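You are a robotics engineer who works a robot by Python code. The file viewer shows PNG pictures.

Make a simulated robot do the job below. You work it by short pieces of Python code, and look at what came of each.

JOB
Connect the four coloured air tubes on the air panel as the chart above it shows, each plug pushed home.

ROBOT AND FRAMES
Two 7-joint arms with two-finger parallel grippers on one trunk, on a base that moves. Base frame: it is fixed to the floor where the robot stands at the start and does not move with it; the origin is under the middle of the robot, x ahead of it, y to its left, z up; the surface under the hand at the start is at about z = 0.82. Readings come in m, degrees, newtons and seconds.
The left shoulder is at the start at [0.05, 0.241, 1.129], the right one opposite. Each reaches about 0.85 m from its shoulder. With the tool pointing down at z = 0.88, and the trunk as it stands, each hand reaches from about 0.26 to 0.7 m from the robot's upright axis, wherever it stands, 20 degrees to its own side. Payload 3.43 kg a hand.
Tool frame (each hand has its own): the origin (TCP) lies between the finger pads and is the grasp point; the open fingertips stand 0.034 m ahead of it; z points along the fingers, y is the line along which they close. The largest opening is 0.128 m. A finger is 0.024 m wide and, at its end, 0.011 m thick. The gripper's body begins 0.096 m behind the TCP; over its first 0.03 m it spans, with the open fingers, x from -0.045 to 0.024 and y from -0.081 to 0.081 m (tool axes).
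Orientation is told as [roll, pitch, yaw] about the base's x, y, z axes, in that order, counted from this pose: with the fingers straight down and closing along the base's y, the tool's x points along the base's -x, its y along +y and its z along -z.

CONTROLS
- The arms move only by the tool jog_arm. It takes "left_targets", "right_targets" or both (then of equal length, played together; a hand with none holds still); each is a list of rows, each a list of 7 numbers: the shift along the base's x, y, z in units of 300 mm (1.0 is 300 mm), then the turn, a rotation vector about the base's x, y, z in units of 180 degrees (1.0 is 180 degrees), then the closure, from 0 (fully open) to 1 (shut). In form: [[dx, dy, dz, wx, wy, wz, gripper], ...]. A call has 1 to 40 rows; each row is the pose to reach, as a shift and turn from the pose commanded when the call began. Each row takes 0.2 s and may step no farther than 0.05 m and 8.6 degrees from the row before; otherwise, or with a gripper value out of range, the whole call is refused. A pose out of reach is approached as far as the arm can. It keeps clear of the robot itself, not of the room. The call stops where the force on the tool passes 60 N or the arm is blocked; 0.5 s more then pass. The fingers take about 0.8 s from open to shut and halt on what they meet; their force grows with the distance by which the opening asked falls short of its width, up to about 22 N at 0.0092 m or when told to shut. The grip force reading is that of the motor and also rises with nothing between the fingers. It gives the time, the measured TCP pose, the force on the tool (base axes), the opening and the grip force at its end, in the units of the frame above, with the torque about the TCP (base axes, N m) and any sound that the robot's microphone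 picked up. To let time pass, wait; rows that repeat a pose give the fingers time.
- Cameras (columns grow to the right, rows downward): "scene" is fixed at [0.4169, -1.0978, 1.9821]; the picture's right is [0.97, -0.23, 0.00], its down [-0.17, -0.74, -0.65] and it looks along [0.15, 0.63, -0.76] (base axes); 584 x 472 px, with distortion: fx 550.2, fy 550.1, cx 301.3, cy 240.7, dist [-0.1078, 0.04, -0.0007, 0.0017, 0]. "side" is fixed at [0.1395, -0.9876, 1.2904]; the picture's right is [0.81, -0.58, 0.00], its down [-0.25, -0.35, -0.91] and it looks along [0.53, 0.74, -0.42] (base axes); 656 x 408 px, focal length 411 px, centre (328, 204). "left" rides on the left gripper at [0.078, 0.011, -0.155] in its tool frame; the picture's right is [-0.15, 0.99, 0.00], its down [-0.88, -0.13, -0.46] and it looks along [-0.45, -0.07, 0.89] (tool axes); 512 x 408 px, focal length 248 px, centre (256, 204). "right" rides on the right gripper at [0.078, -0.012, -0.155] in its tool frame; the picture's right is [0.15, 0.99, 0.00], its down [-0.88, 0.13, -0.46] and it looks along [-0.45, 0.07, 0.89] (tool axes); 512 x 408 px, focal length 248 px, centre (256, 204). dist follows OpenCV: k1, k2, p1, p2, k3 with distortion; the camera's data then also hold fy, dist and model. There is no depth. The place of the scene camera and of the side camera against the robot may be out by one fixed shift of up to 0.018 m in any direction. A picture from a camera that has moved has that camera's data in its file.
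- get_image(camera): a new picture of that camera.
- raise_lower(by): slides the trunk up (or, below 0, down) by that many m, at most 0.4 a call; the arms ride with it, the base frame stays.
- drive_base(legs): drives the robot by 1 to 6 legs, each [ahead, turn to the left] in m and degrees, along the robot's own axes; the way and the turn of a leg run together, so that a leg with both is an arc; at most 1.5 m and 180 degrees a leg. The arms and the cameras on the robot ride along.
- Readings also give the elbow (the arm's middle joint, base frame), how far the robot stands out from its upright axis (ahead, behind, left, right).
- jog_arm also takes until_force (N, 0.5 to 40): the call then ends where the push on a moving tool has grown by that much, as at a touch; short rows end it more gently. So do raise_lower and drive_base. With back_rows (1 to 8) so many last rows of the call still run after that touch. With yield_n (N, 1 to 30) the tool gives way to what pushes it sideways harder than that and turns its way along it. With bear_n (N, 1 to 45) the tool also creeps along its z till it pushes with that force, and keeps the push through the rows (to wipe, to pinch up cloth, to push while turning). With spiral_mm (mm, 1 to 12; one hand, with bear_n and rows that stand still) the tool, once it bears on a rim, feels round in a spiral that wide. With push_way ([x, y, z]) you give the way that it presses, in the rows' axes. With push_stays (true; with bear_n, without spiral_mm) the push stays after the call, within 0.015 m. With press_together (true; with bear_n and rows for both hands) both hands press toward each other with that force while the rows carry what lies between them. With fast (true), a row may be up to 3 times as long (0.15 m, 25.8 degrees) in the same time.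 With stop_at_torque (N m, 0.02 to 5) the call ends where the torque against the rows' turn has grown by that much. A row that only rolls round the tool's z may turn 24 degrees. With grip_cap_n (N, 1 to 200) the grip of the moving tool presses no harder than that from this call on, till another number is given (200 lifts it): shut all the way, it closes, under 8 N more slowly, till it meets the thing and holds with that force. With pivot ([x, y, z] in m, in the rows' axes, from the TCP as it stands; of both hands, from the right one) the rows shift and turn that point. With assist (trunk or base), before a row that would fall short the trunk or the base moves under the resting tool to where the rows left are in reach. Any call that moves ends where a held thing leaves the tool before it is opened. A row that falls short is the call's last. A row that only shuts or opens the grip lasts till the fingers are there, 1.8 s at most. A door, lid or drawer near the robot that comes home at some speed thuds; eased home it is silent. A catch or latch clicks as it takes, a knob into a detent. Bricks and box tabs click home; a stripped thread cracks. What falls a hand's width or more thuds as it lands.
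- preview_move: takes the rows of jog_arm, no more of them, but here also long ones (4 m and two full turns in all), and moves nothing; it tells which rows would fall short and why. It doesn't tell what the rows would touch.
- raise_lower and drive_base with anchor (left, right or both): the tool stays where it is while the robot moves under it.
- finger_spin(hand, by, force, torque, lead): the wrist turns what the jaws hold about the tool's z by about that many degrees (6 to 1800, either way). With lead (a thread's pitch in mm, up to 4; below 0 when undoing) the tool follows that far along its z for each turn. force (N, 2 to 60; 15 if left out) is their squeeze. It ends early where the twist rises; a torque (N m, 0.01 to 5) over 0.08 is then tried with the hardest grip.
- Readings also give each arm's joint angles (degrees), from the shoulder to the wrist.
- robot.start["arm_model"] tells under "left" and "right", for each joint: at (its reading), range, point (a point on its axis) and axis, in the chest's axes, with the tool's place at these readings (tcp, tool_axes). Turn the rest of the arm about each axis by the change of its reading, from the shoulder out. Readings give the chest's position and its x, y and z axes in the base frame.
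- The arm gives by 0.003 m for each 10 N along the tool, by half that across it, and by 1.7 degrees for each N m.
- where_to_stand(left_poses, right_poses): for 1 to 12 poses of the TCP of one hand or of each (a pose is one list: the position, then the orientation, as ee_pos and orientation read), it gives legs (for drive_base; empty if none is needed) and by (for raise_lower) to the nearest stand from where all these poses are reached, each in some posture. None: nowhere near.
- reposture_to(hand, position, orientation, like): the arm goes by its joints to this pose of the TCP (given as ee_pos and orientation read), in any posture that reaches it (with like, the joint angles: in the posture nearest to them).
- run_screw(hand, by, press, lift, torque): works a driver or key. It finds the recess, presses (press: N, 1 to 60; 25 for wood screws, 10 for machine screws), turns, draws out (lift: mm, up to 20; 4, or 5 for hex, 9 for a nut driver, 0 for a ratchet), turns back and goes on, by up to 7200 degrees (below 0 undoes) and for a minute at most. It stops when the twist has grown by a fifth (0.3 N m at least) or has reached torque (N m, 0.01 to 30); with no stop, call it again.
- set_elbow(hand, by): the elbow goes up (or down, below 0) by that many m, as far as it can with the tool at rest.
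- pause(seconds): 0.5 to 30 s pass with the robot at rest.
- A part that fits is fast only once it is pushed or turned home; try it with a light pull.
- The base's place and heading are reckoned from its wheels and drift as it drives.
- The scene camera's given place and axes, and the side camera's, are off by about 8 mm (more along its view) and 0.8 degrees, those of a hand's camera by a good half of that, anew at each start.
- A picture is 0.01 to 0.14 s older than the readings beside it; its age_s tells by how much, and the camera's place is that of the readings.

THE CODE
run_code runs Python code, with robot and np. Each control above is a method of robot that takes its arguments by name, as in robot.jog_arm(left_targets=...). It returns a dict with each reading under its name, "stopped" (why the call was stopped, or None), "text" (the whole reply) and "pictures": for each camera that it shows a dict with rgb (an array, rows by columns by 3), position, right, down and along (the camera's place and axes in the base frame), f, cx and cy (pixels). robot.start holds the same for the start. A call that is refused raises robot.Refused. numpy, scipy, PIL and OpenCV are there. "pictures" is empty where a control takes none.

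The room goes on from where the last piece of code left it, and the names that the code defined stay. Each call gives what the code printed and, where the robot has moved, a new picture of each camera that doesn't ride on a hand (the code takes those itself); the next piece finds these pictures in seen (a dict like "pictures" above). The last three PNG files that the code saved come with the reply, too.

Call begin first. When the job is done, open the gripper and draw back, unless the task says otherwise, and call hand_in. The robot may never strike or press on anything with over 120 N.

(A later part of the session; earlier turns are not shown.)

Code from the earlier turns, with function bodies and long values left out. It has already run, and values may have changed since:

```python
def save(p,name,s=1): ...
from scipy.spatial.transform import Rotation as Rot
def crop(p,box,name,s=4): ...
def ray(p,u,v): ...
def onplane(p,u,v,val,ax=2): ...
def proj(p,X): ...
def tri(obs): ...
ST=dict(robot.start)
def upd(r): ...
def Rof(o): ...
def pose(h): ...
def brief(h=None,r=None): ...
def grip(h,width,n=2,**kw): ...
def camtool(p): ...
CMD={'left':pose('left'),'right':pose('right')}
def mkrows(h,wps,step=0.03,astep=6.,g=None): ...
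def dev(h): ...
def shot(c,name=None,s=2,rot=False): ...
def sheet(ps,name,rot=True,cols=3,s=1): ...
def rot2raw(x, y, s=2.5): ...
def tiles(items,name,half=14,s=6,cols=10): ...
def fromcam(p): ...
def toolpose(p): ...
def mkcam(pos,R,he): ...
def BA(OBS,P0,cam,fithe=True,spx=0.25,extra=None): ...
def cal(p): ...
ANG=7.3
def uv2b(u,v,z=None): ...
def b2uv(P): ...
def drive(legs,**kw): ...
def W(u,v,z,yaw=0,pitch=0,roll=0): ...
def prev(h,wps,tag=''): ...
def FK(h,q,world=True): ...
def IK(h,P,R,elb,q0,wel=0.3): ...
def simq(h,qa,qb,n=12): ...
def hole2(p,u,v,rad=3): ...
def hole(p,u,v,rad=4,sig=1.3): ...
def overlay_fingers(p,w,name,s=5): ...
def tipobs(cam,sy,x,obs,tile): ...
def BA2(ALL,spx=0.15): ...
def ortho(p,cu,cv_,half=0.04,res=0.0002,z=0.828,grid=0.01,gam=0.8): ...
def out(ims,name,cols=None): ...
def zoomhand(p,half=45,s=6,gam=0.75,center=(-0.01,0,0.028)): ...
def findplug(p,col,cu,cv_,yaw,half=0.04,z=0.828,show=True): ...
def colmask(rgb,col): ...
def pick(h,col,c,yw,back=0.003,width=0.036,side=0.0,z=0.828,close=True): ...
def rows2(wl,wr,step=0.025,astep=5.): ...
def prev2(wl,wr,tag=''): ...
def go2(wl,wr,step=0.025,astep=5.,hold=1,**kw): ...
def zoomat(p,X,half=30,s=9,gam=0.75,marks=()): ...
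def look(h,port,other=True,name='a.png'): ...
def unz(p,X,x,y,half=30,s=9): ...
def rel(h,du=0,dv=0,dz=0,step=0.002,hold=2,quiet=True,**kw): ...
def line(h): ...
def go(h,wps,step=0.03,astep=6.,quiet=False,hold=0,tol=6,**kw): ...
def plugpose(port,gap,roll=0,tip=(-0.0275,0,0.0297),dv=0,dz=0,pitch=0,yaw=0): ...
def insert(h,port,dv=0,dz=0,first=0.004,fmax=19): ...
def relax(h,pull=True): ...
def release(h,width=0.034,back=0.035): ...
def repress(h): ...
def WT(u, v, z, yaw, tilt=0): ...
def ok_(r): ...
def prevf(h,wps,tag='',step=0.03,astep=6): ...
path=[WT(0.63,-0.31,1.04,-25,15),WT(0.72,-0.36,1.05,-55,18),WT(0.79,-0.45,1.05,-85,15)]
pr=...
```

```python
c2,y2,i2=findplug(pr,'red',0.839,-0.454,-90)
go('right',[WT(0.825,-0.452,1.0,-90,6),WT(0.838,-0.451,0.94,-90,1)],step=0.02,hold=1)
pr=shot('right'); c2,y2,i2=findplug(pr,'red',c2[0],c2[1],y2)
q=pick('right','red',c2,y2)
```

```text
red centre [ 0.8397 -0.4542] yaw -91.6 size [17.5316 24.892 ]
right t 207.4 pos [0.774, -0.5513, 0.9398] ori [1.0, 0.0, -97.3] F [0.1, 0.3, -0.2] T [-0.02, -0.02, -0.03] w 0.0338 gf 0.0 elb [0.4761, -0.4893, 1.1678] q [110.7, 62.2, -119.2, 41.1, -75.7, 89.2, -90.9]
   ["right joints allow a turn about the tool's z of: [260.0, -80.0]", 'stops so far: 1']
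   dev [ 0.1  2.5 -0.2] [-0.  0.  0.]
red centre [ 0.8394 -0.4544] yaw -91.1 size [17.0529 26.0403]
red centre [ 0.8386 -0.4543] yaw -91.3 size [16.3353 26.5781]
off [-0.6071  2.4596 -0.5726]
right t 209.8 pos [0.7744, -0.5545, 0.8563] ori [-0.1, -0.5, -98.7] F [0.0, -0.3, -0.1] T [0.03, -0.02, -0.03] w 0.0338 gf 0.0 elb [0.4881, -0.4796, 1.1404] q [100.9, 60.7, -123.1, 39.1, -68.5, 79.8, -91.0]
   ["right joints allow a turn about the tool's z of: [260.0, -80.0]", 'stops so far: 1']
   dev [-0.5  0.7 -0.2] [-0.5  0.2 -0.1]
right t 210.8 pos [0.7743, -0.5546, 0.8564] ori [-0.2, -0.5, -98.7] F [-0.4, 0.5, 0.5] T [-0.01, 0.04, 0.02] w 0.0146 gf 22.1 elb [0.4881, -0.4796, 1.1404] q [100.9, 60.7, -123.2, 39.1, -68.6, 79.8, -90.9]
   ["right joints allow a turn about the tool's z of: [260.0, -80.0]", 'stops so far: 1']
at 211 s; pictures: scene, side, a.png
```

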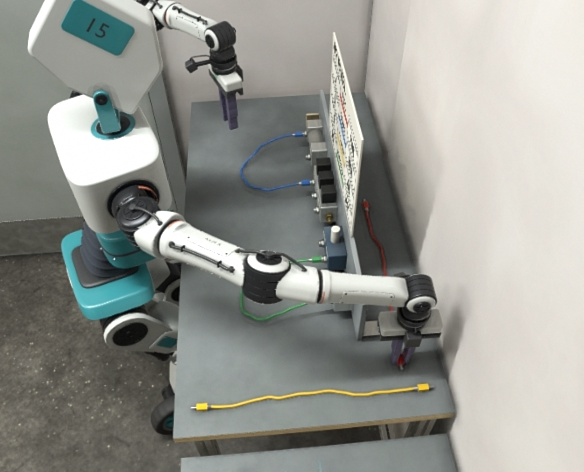

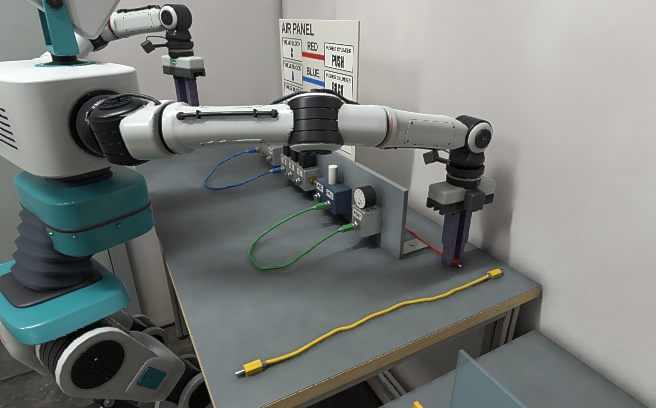

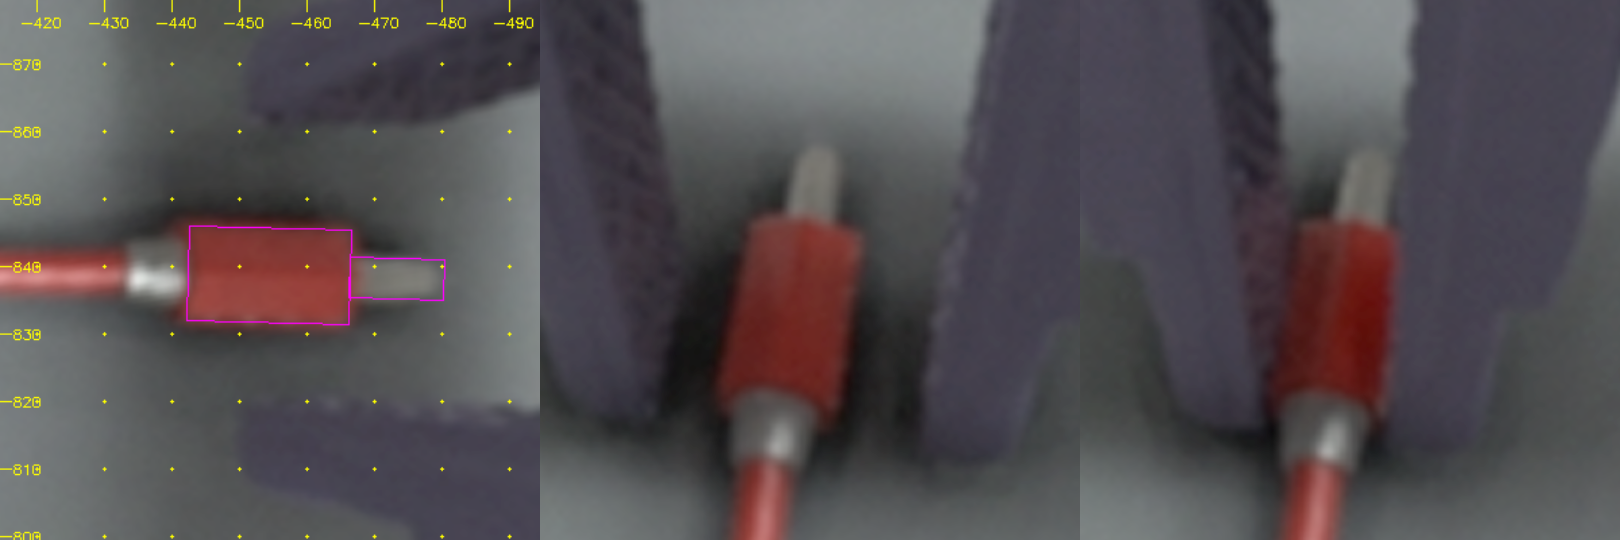

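```python
path=[WT(0.838,-0.455,0.92,-91,3),WT(0.835,-0.48,1.05,-90,15),WT(0.83,-0.52,1.20,-90,35)]
path2=[WT(0.83,-0.55,1.34,-90,50)]
prevf('right',path+path2)
if prevf('right',path):
    go('right',path,step=0.02,astep=4,hold=2)
    pr=shot('right','b.png',2,True)
```

```text
every row is in reach
 every row is in reach
right t 215.2 pos [0.7556, -0.6208, 1.2006] ori [35.1, -0.3, -97.4] F [0.3, -0.1, -0.1] T [-0.02, 0.05, 0.01] w 0.0146 gf 21.8 elb [0.3922, -0.542, 1.2077] q [150.6, 73.8, -112.4, 55.1, -98.8, 93.2, -92.4]
   ["right joints allow a turn about the tool's z of: [260.0, -80.0]", 'stops so far: 1']
   dev [-1.6  0.4  0.6] [-0.3 -0.1 -0.1]
at 215 s; pictures: scene, side, b.png
```

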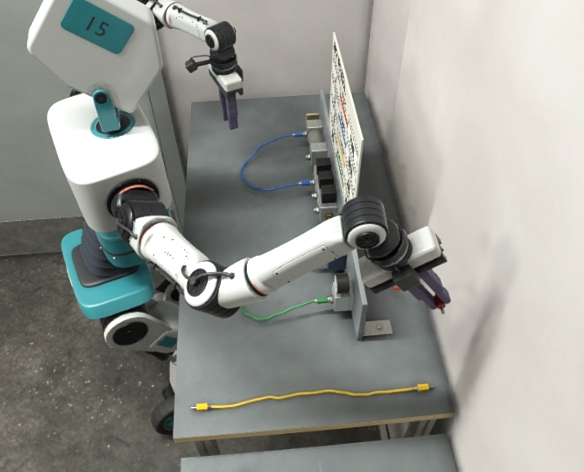

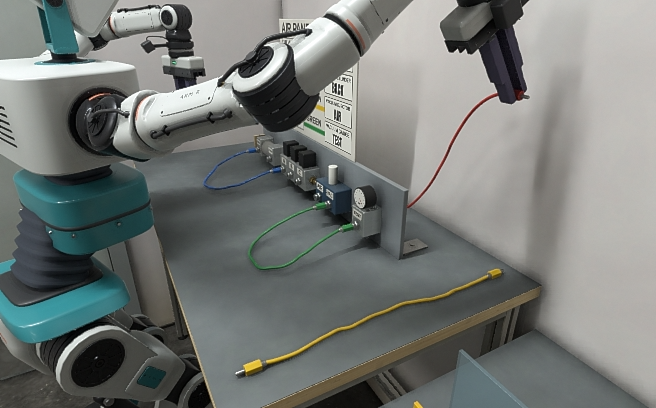

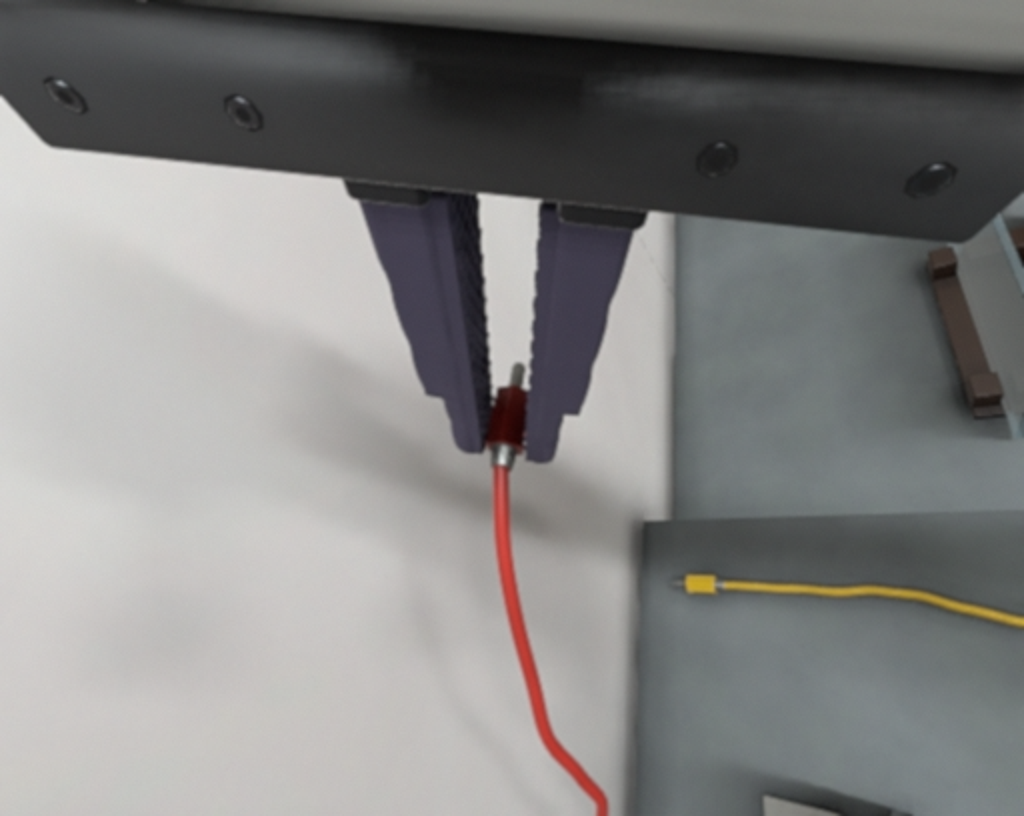

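```python
path=[WT(0.83,-0.54,1.33,-90,50),WT(0.82,-0.62,1.37,-90,58)]
if prevf('right',path):
    go('right',path,step=0.015,astep=4,hold=5)
    pr=shot('right','b.png',2,True)
```

```text
right hand would fall short: row 8 (row 8: joint 4 at its end (1 is at the shoulder); short by 0.031 m and 3.0 degrees; the last pose is in reach with the trunk moved by 0.05 m; with assist the robot looks for a place from which the rows are in reach)
at 215 s; pictures: scene, side
```

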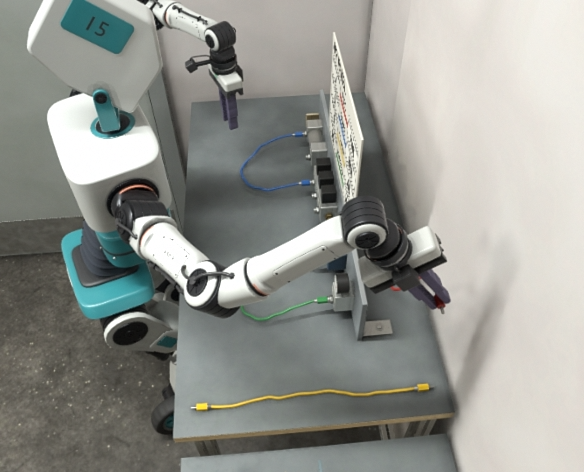

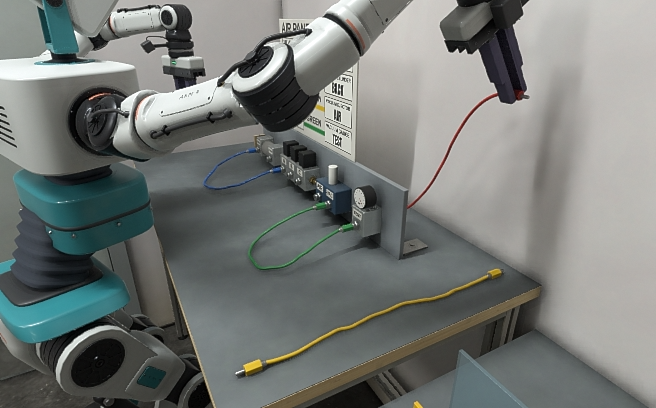

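```python
def trunk(by):
    r=upd(robot.raise_lower(by=by))
    for h in CMD:
        CMD[h]=(CMD[h][0]+[0,0,by],CMD[h][1]); dp,da=dev(h); print(h,'dev',dp)
        if np.linalg.norm(dp)>5: CMD[h]=pose(h)
    print(r['stopped'],ST['chest position'],ST['trunk travel left (down, up)'])
trunk(0.09)
path=[WT(0.825,-0.55,1.34,-90,45),WT(0.82,-0.62,1.37,-90,55)]
if prevf('right',path):
    go('right',path,step=0.012,astep=3,hold=5)
    pr=shot('right','b.png',2,True)
```

```text
left dev [-0.1 -0.5 -1.7]
right dev [-1.1988  1.7487 -1.2   ]
None [0.1455, -0.0549, 1.2124] [-0.384, 0.017]
 every row is in reach
right t 220.9 pos [0.7336, -0.717, 1.3685] ori [54.9, 0.0, -97.4] F [0.2, 0.2, -1.7] T [0.01, 0.02, 0.02] w 0.0146 gf 22.2 elb [0.3765, -0.5476, 1.2969] q [154.2, 75.5, -95.1, 41.7, -108.0, 85.6, -110.7]
   ["right joints allow a turn about the tool's z of: [280.0, -60.0]", 'stops so far: 1']
   dev [-1.   2.2 -1.5] [ 0.   0.1 -0.1]
at 221 s; pictures: scene, side, b.png
```

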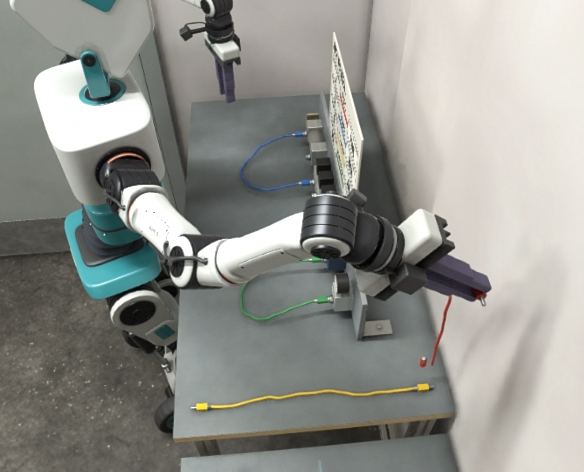

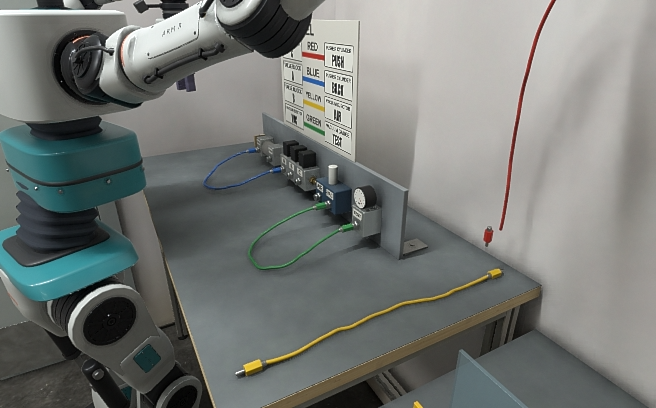

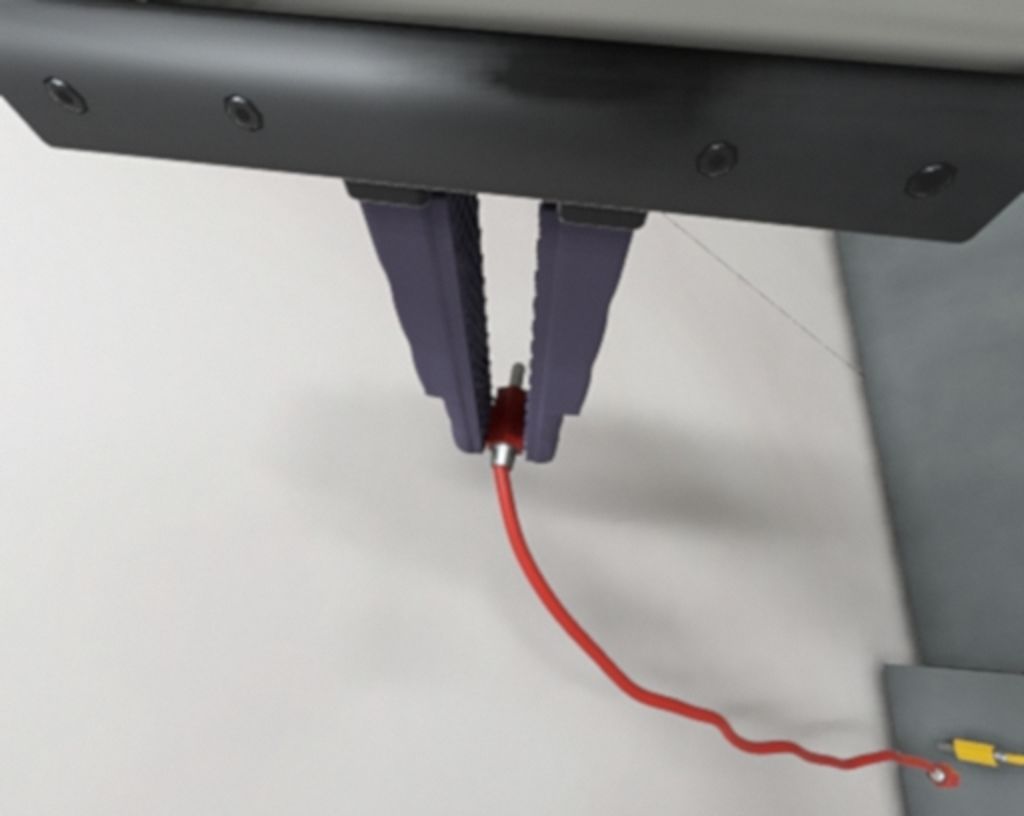

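```python
upd(robot.pause(seconds=6))
ps=shot('side'); pc=shot('scene'); pr=shot('right')
crop(ps,(420,150,560,300),'a.png',5)
def redlow(p):
    m=colmask(p['rgb'],'red'); return m
```

```text
at 229 s; pictures: scene, side, a.png
```

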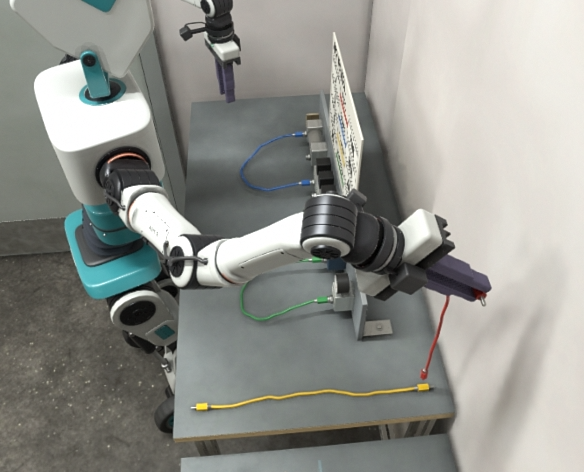

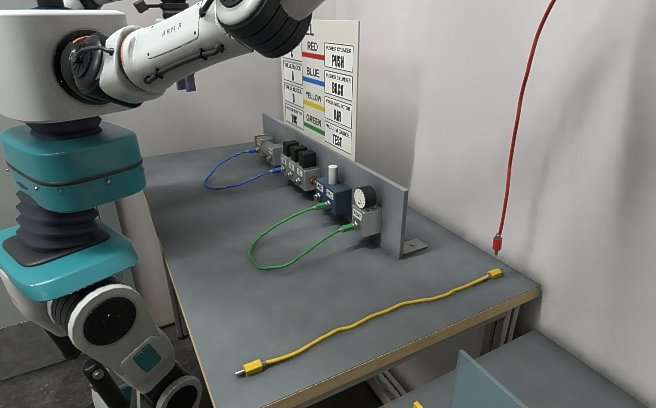

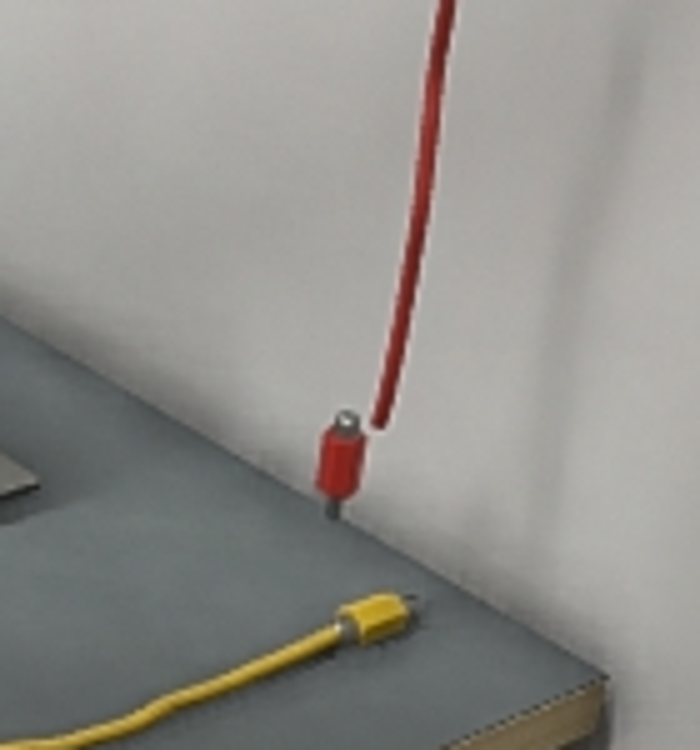

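```python
X,e=tri([(seen['scene'],424,374),(seen['side'],497,243)]); print(b2uv(X),e)
path=[WT(0.70,-0.62,1.38,-90,48),WT(0.62,-0.52,1.38,-90,42),WT(0.62,-0.36,1.38,-90,42)]
if prevf('right',path):
    go('right',path,step=0.013,astep=3,hold=3)
```

```text
[ 0.8738 -0.5181  0.8874] [array([-1.2, -1.6]), array([2.1, 1.1])]
 right hand would fall short: row 7, 8, 9, 10, 11, 12, 13, 14, 15, 16 (row 7: joint 1, 6 at its end (1 is at the shoulder); short by 0.025 m and 1.0 degrees; another posture of the arm reaches the last pose; with assist the robot looks for a place from which the rows are in reach)
at 232 s; pictures: scene, side
```

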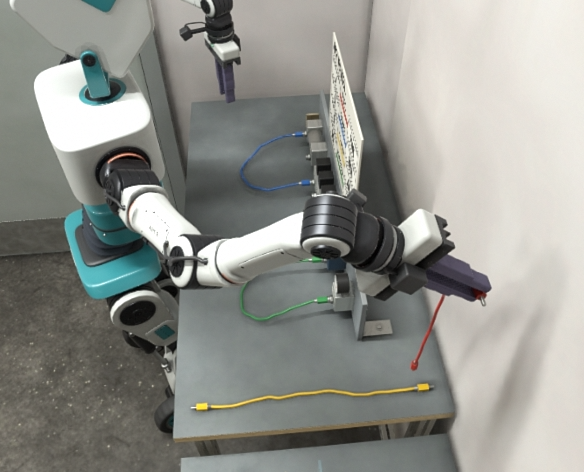

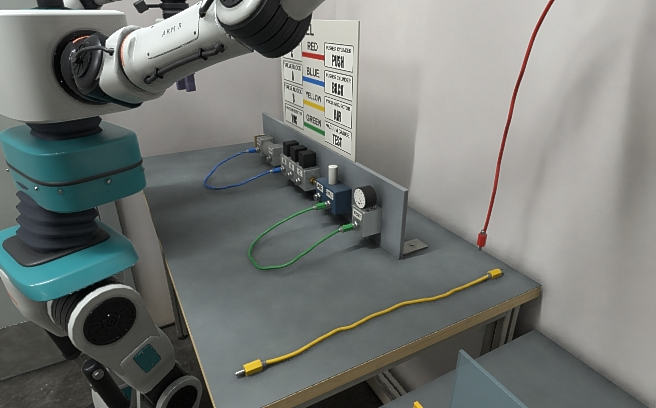

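```python
for t in (60,70,80):
    path=[WT(0.72,-0.60,1.38,-90,t),WT(0.67,-0.50,1.38,-90,t),WT(0.66,-0.36,1.38,-90,t)]
    prevf('right',path,t)
```

```text
60 every row is in reach
70 every row is in reach
80 every row is in reach
at 232 s; pictures: scene, side
```

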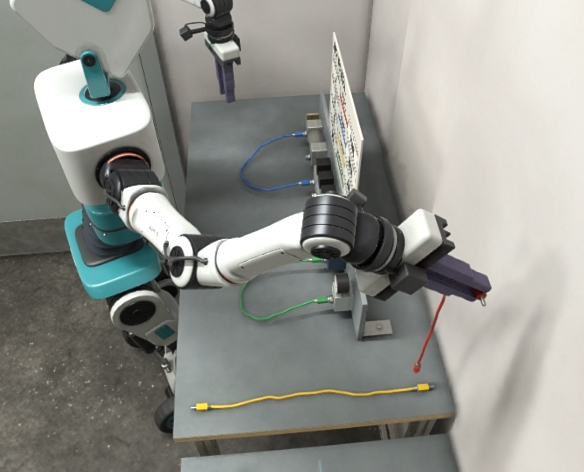

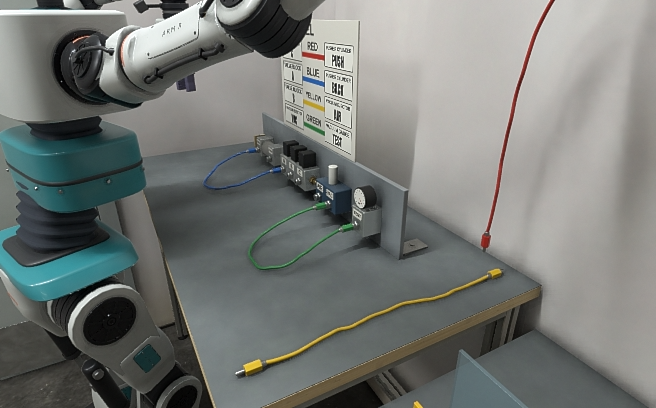

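```python
path=[WT(0.73,-0.60,1.40,-90,65),WT(0.63,-0.55,1.41,-90,72)]
if prevf('right',path):
    go('right',path,step=0.01,astep=3,hold=3)
    r=drive([[0,-22.6]],anchor='right')
```

```text
every row is in reach
right t 237.4 pos [0.5533, -0.6247, 1.4091] ori [71.7, 0.2, -97.5] F [0.5, 1.0, -1.5] T [-0.06, 0.02, 0.03] w 0.0146 gf 21.8 elb [0.3089, -0.5789, 1.1806] q [148.2, 101.0, -61.1, 99.2, -107.3, 105.0, -88.9]
   ["right joints allow a turn about the tool's z of: [260.0, -80.0]", 'stops so far: 1']
   dev [-1.7  0.9 -0.9] [ 0.2  0.3 -0.2]
t: 241.5
left_ee_pos: [0.5443, 0.008, 1.1376]
left_orientation: [0.3, 0.0, -7.6]
left_ft_force: [0.5, 0.3, 0.1]
left_wrist_torque: [0.0, -0.01, 0.0]
left_gripper_width: 0.0337
left_grip_force: 0.2
left_joint angles: [117.5, 32.8, -92.6, 106.5, 115.6, -95.4, 73.7]
left_elbow: [0.4813, 0.2976, 1.3386]
right_ee_pos: [0.5564, -0.6227, 1.4083]
right_orientation: [71.7, 0.0, -97.6]
right_ft_force: [0.4, -0.1, -0.7]
right_wrist_torque: [-0.05, 0.02, 0.03]
right_gripper_width: 0.0146
right_grip_force: 22.0
right_joint angles: [129.1, 86.6, -75.4, 97.8, -95.1, 72.5, -78.0]
right_elbow: [0.154, -0.6095, 1.2409]
trunk travel left (down, up): [-0.385, 0.016]
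robot x, y, heading: [0.1468, -0.0561, -6.9]
stands out: [0.515, 0.28, 0.449, 0.602]
chest position: [0.145, -0.0548, 1.2137]
chest axes: [[0.9927, -0.1209, 0.0], [0.1209, 0.9927, 0.0], [0.0, 0.0, 1.0]]
stops so far: 1
at 242 s; pictures: scene, side
```

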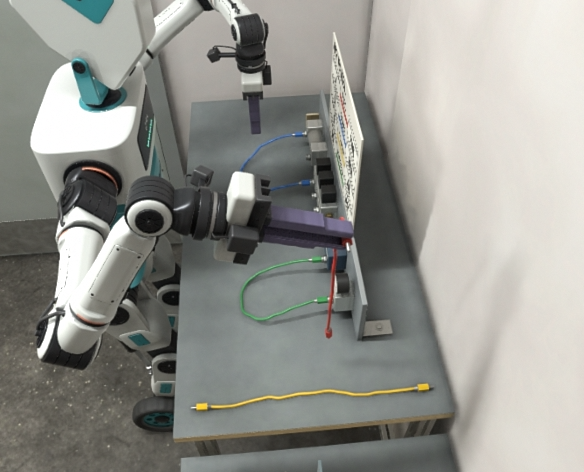

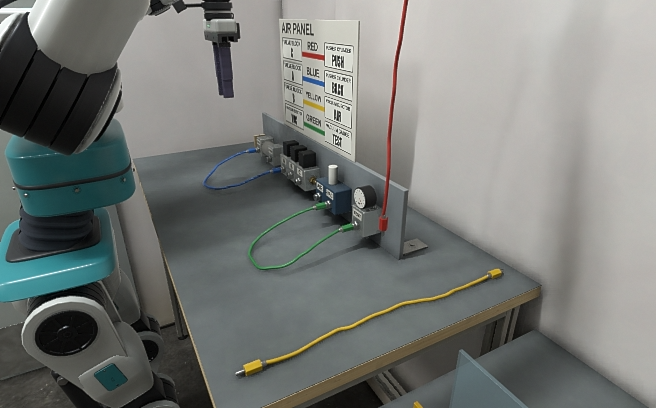

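```python
def WP(u,v,z,psi,tilt,yaw=-90):
    p,R=WT(u,v,z,yaw,tilt); return (p,Rot.from_euler('z',psi,degrees=True).as_matrix()@R)
go('left',[W(0.55,0.28,1.08,10)],hold=0)
path=[WP(0.57,-0.42,1.41,10,68),WP(0.56,-0.12,1.41,30,62)]
if prevf('right',path):
    go('right',path,step=0.0125,astep=3,hold=3)
    upd(robot.pause(seconds=6))
```

```text
left t 245.3 pos [0.5823, 0.2077, 1.0794] ori [-0.4, -0.1, 2.8] F [0.6, 0.2, 0.1] T [0.0, 0.0, -0.01] w 0.0337 gf 0.1 elb [0.3925, 0.4347, 1.2654] q [112.6, 65.8, -97.5, 112.0, 103.6, -98.4, 56.3]
   ["left joints allow a turn about the tool's z of: [230.0, -110.0]", 'stops so far: 1']
   dev [ 1.2 -0.1 -0.6] [-0.4 -0.1  0.1]
 every row is in reach
right t 253.4 pos [0.5398, -0.1888, 1.41] ori [62.0, 0.0, -67.2] F [-0.1, -0.8, 0.5] T [-0.02, -0.01, 0.01] w 0.0146 gf 21.8 elb [0.2975, -0.533, 1.3786] q [134.4, 46.8, -71.7, 116.1, -85.3, 77.2, -37.9]
   ["right joints allow a turn about the tool's z of: [210.0, -130.0]", 'stops so far: 1']
   dev [-0.4  1.4  0. ] [-0.  -0.   0.1]
at 259 s; pictures: scene, side
```

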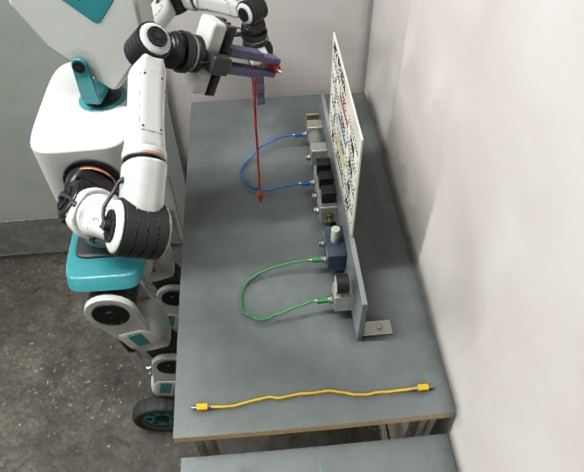

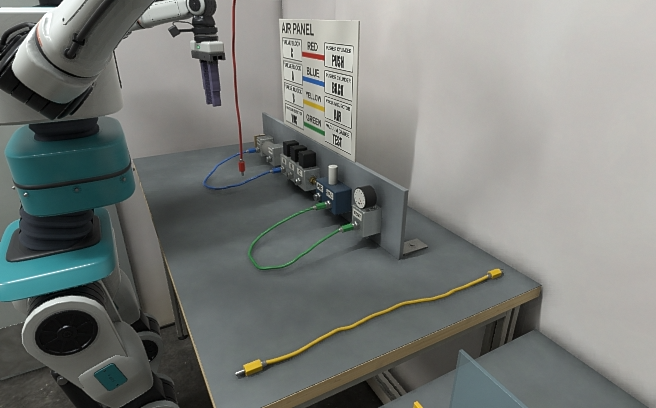

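```python
X,e=tri([(seen['scene'],260,197),(seen['side'],241.5,166)]); print(b2uv(X),e)
path=[WP(0.56,-0.07,1.40,30,62),WP(0.555,-0.075,1.335,28,58),WP(0.54,-0.19,1.295,20,48),WP(0.52,-0.30,1.20,10,32)]
path2=[WP(0.50,-0.385,1.08,0,14),WP(0.49,-0.425,0.97,0,0)]
if prevf('right',path+path2):
    go('right',path,step=0.011,astep=3,hold=1)
```

```text
[0.545  0.0192 0.9289] [array([-2.2, -1.1]), array([2.5, 0.9])]
 every row is in reach
right t 267.2 pos [0.4763, -0.3634, 1.2001] ori [32.2, 0.1, -87.5] F [-1.0, -0.5, 0.4] T [-0.03, -0.01, -0.01] w 0.0146 gf 21.5 elb [0.2077, -0.6016, 1.2704] q [125.9, 75.3, -81.1, 134.9, -77.7, 93.9, -37.4]
   ["right joints allow a turn about the tool's z of: [210.0, -130.0]", 'stops so far: 1']
   dev [-1.4  0.2  0.1] [ 0.1 -0.2 -0.2]
at 267 s; pictures: scene, side
```

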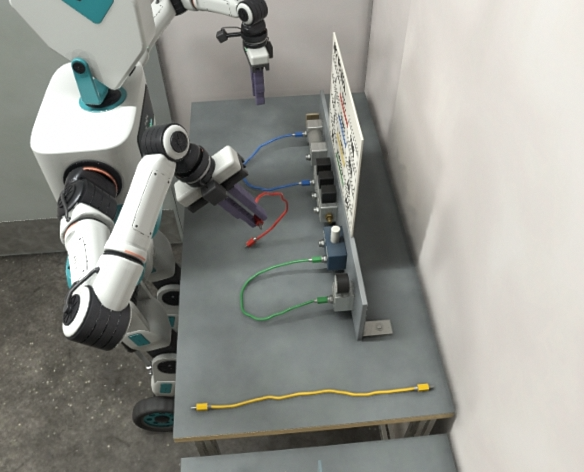

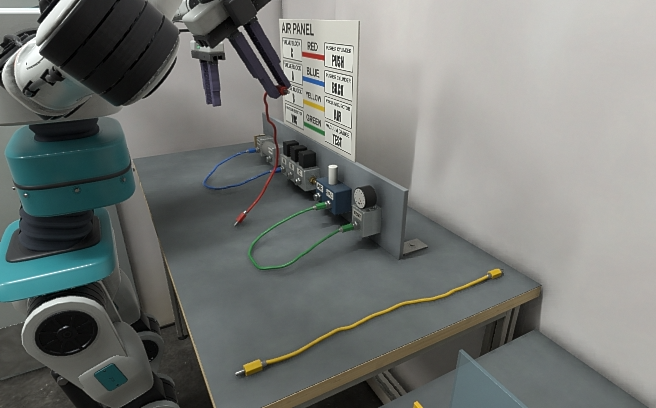

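```python
s1,s2=seen['scene'],seen['side']
crop(s1,(220,170,320,270),'a.png',7); crop(s2,(210,80,310,240),'b.png',5)
for a,b in [((251,243),(241,218)),((246.5,247),(234,225))]:
    X,e=tri([(s1,*a),(s2,*b)]); print(b2uv(X),e)
pl=shot('left','c.png',2,True)
```

```text
[ 0.5114 -0.0465  0.817 ] [array([-1.6, -0.9]), array([2. , 0.7])]
[ 0.4954 -0.0422  0.7982] [array([-2.4, -1.3]), array([3. , 0.9])]
at 269 s; pictures: a.png, b.png, c.png
```

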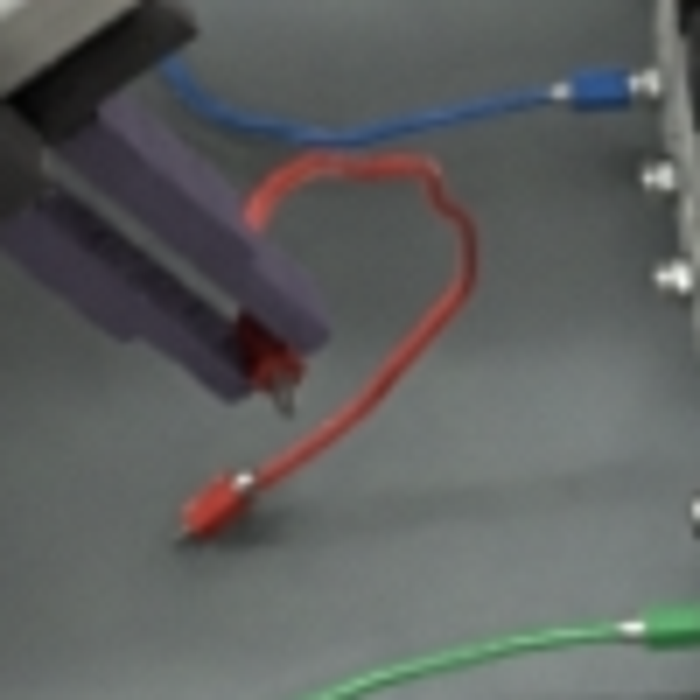

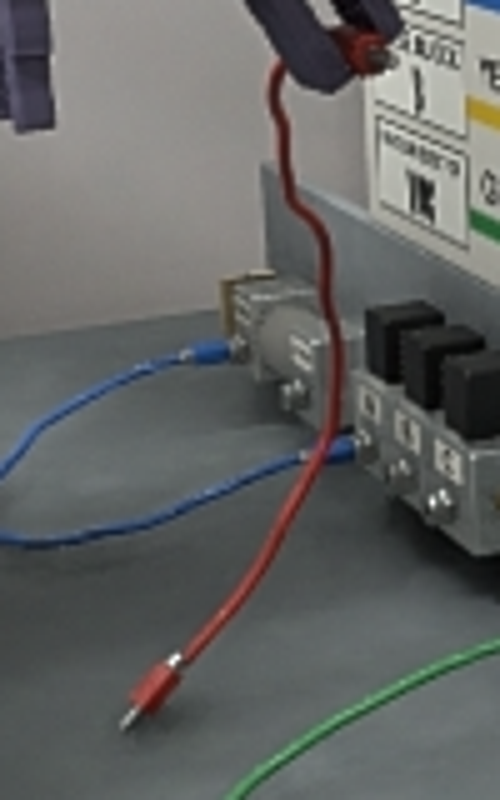

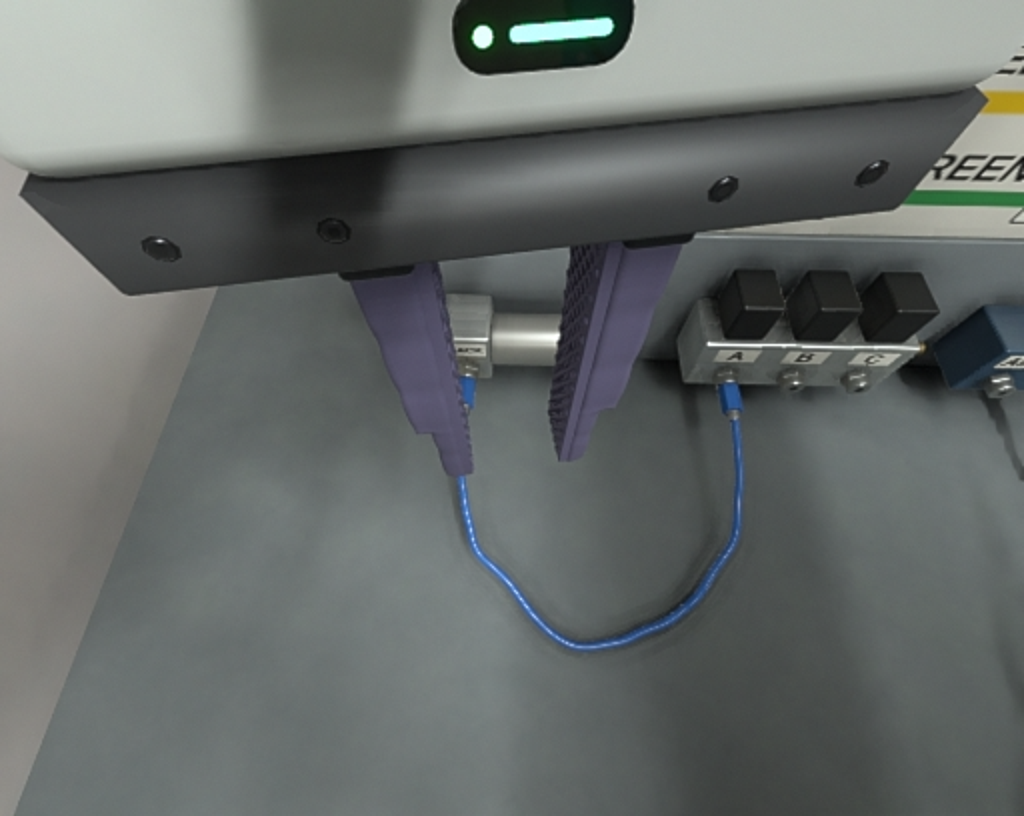

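```python
path=[WP(0.49,-0.42,1.15,0,18),WP(0.47,-0.50,1.05,0,5)]
path2=[WP(0.46,-0.53,0.96,0,0)]
if prevf('right',path+path2):
    go('right',path,step=0.011,astep=3,hold=1)
    go('left',[W(0.52,0.10,1.02,60)],hold=1)
    pl=shot('left','c.png',2,True)
```

```text
every row is in reach
right t 274.8 pos [0.4018, -0.5547, 1.0502] ori [5.3, -0.3, -97.1] F [0.2, 0.8, -1.2] T [-0.02, 0.01, 0.0] w 0.0146 gf 21.7 elb [0.0986, -0.6006, 1.1993] q [107.7, 99.7, -90.3, 120.0, -86.0, 101.6, -69.2]
   ["right joints allow a turn about the tool's z of: [240.0, -100.0]", 'stops so far: 1']
   dev [-0.9  1.   0.2] [-0.3 -0.3  0.2]
left t 277.2 pos [0.5297, 0.0335, 1.02] ori [0.1, 0.0, 52.6] F [0.8, 0.2, -0.8] T [0.0, 0.01, 0.0] w 0.0337 gf 0.1 elb [0.4878, 0.3282, 1.2932] q [110.3, 38.7, -103.3, 119.5, 103.8, -82.2, 137.6]
   ["left joints allow a turn about the tool's z of: [310.0, -50.0]", 'stops so far: 1']
   dev [1.2 0.4 0. ] [ 0.1  0.1 -0.1]
at 277 s; pictures: scene, side, c.png
```

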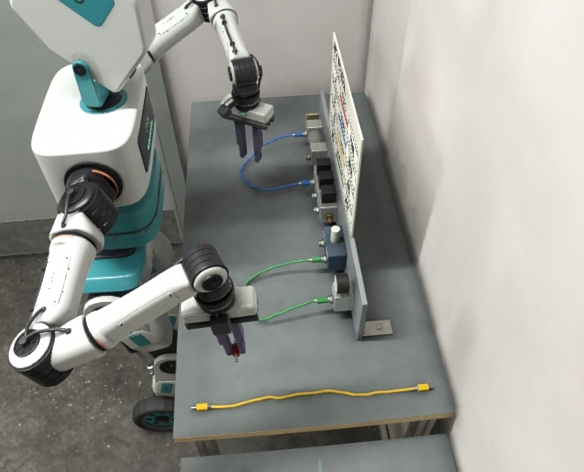

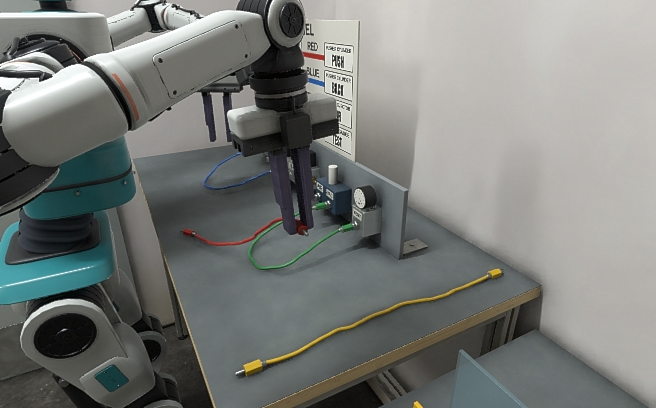

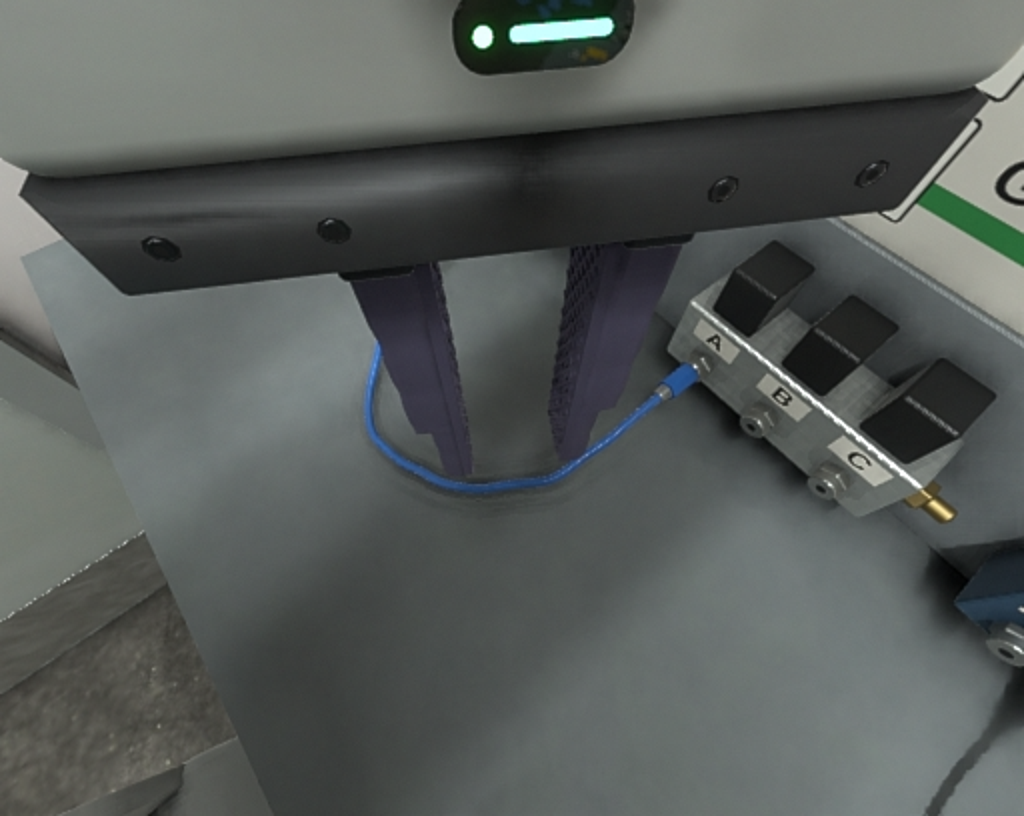

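```python
s2=seen['side']
# offset of the side camera, from plugs whose places are known
for uv,Xk in [((253,367.5),None),((495,273),(0.876,-0.528)),((453,260),(0.839,-0.454)),((231,197),(0.5245,0.0845)),((277.5,198),(0.635,0.012))]:
    print(b2uv(onplane(s2,*uv,0.828)),Xk)
for uv in [(188,232),(181,230),(200,238),(225,243)]: print(b2uv(onplane(s2,*uv,0.828)))
path=[WP(0.52,-0.48,1.02,0,0),WP(0.53,-0.42,0.98,-3,0)]
if prevf('right',path):
    go('right',path,step=0.011,astep=3,hold=1)
    go('left',[W(0.49,0.03,1.02,85)],hold=1)
    pl=shot('left','c.png',2,True)
```

```text
[ 0.3744 -0.5284  0.828 ] None
[ 0.868  -0.5262  0.828 ] (0.876, -0.528)
[ 0.8289 -0.4526  0.828 ] (0.839, -0.454)
[0.5168 0.0746 0.828 ] (0.5245, 0.0845)
[0.6272 0.0078 0.828 ] (0.635, 0.012)
[ 0.3726 -0.0732  0.828 ]
[ 0.3601 -0.0556  0.828 ]
[ 0.3908 -0.1146  0.828 ]
[ 0.4345 -0.1632  0.828 ]
 every row is in reach
right t 280.1 pos [0.4719, -0.4837, 0.981] ori [0.1, 0.2, -100.2] F [0.0, -0.3, -0.3] T [0.0, 0.01, -0.03] w 0.0146 gf 22.0 elb [0.1971, -0.6078, 1.2125] q [96.9, 80.9, -96.1, 116.1, -88.6, 90.0, -51.6]
   ["right joints allow a turn about the tool's z of: [220.0, -120.0]", 'stops so far: 1']
   dev [-0.4  0.2  1. ] [ 0.2 -0.1  0.1]
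left t 281.7 pos [0.4887, -0.0311, 1.0202] ori [0.3, -0.2, 77.7] F [-0.4, 0.4, -0.6] T [-0.05, 0.0, 0.02] w 0.0337 gf 0.0 elb [0.4895, 0.2564, 1.3444] q [118.9, 24.0, -109.8, 119.4, 110.5, -71.8, 172.0]
   ["left joints allow a turn about the tool's z of: [350.0, -40.0]", 'stops so far: 1']
   dev [-1.1  1.4  0.2] [0.3 0.3 0. ]
at 282 s; pictures: scene, side, c.png
```

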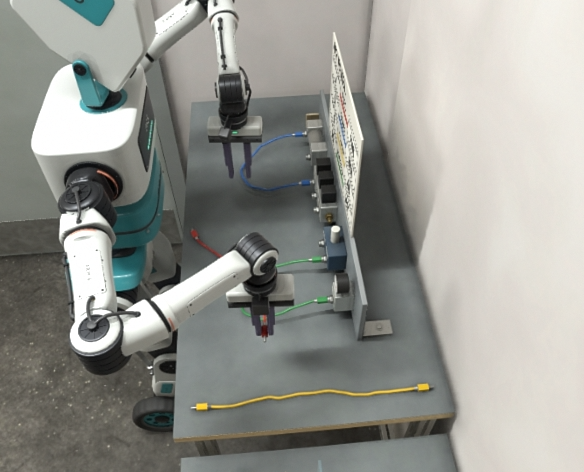

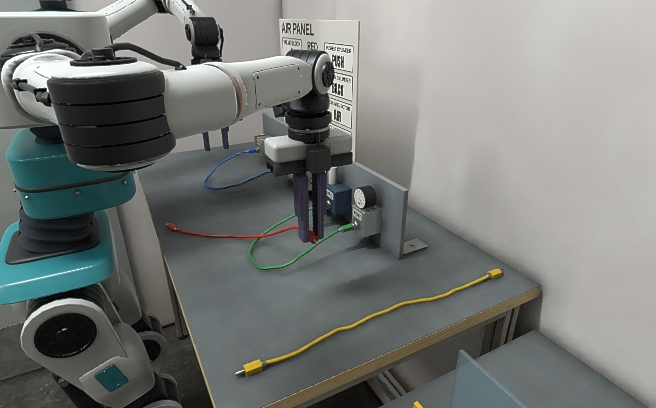

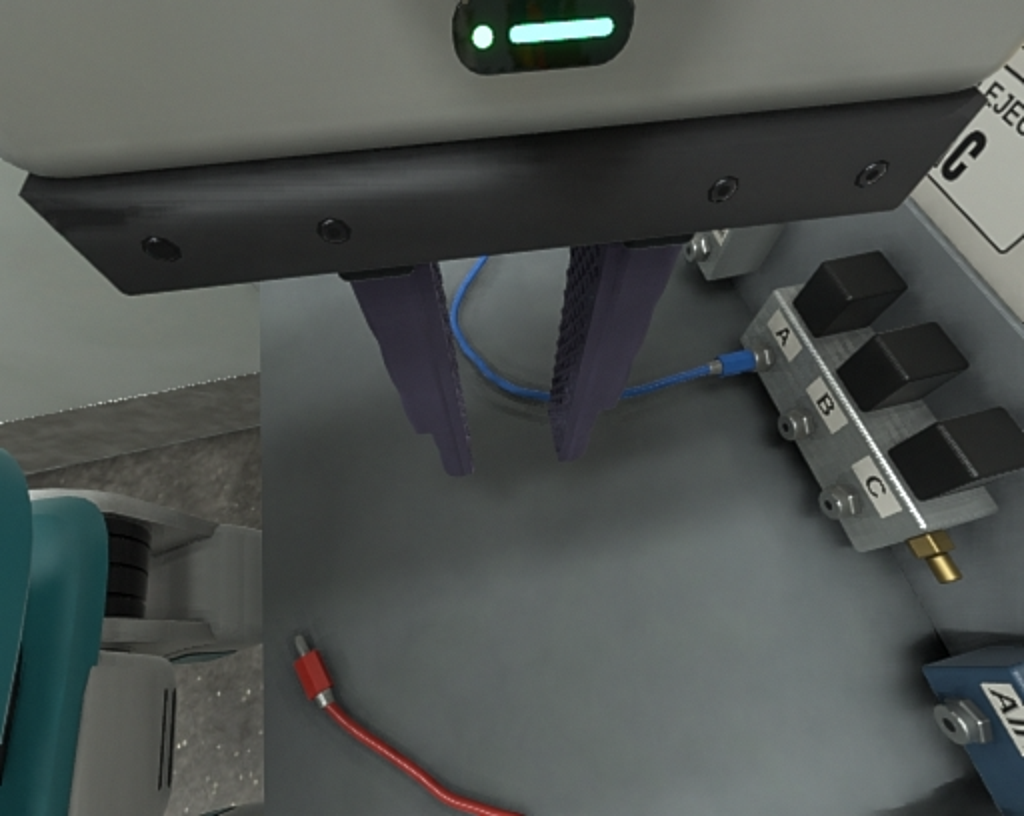

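```python
c1,y1,i1=findplug(pl,'red',0.355,-0.02,115)
qa=np.array([125,45,-100,118,100,-35,90.]); qb=np.array([125,45,-100,118,-80,35,-90.])
Pa,Ra,pts=FK('left',qa); print(b2uv(Pa),b2uv(pts[5]),b2uv(pts[3]),Ra[:,2])
Pb,Rb,_=FK('left',qb); print(b2uv(Pb),np.degrees(Rot.from_matrix(Rb@Ra.T).magnitude()))
simq('left',qa,qb,6)
path=[W(0.52,0.12,1.10,50),(Pa,Ra)]
prevf('left',path)
```

```text
red centre [ 0.3478 -0.0241] yaw 111.0 size [16.9765 25.5091]
[ 0.6103 -0.0363  1.2392] [0.505  0.1368 1.3602] [0.3908 0.4141 1.3395] [ 0.3496 -0.7842 -0.5128]
[ 0.6102 -0.0363  1.2391] 0.018971502989764952
0.0 tcp [ 0.6103 -0.0363  1.2392] wrist [0.505  0.1368 1.3602] elb [0.3908 0.4141 1.3395]
0.17 tcp [ 0.6426 -0.0472  1.3065] wrist [0.505  0.1368 1.3602] elb [0.3908 0.4141 1.3395]
0.33 tcp [ 0.6245 -0.0667  1.3594] wrist [0.505  0.1368 1.3602] elb [0.3908 0.4141 1.3395]
0.5 tcp [ 0.5817 -0.0862  1.369 ] wrist [0.5049 0.1368 1.3603] elb [0.3908 0.4141 1.3395]
0.67 tcp [ 0.5507 -0.0931  1.333 ] wrist [0.5049 0.1368 1.3603] elb [0.3908 0.4141 1.3395]
0.83 tcp [ 0.559  -0.0772  1.2767] wrist [0.5049 0.1368 1.3603] elb [0.3908 0.4141 1.3395]
1.0 tcp [ 0.6102 -0.0363  1.2391] wrist [0.5049 0.1368 1.3602] elb [0.3908 0.4141 1.3395]
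 every row is in reach
at 282 s; pictures: scene, side
```

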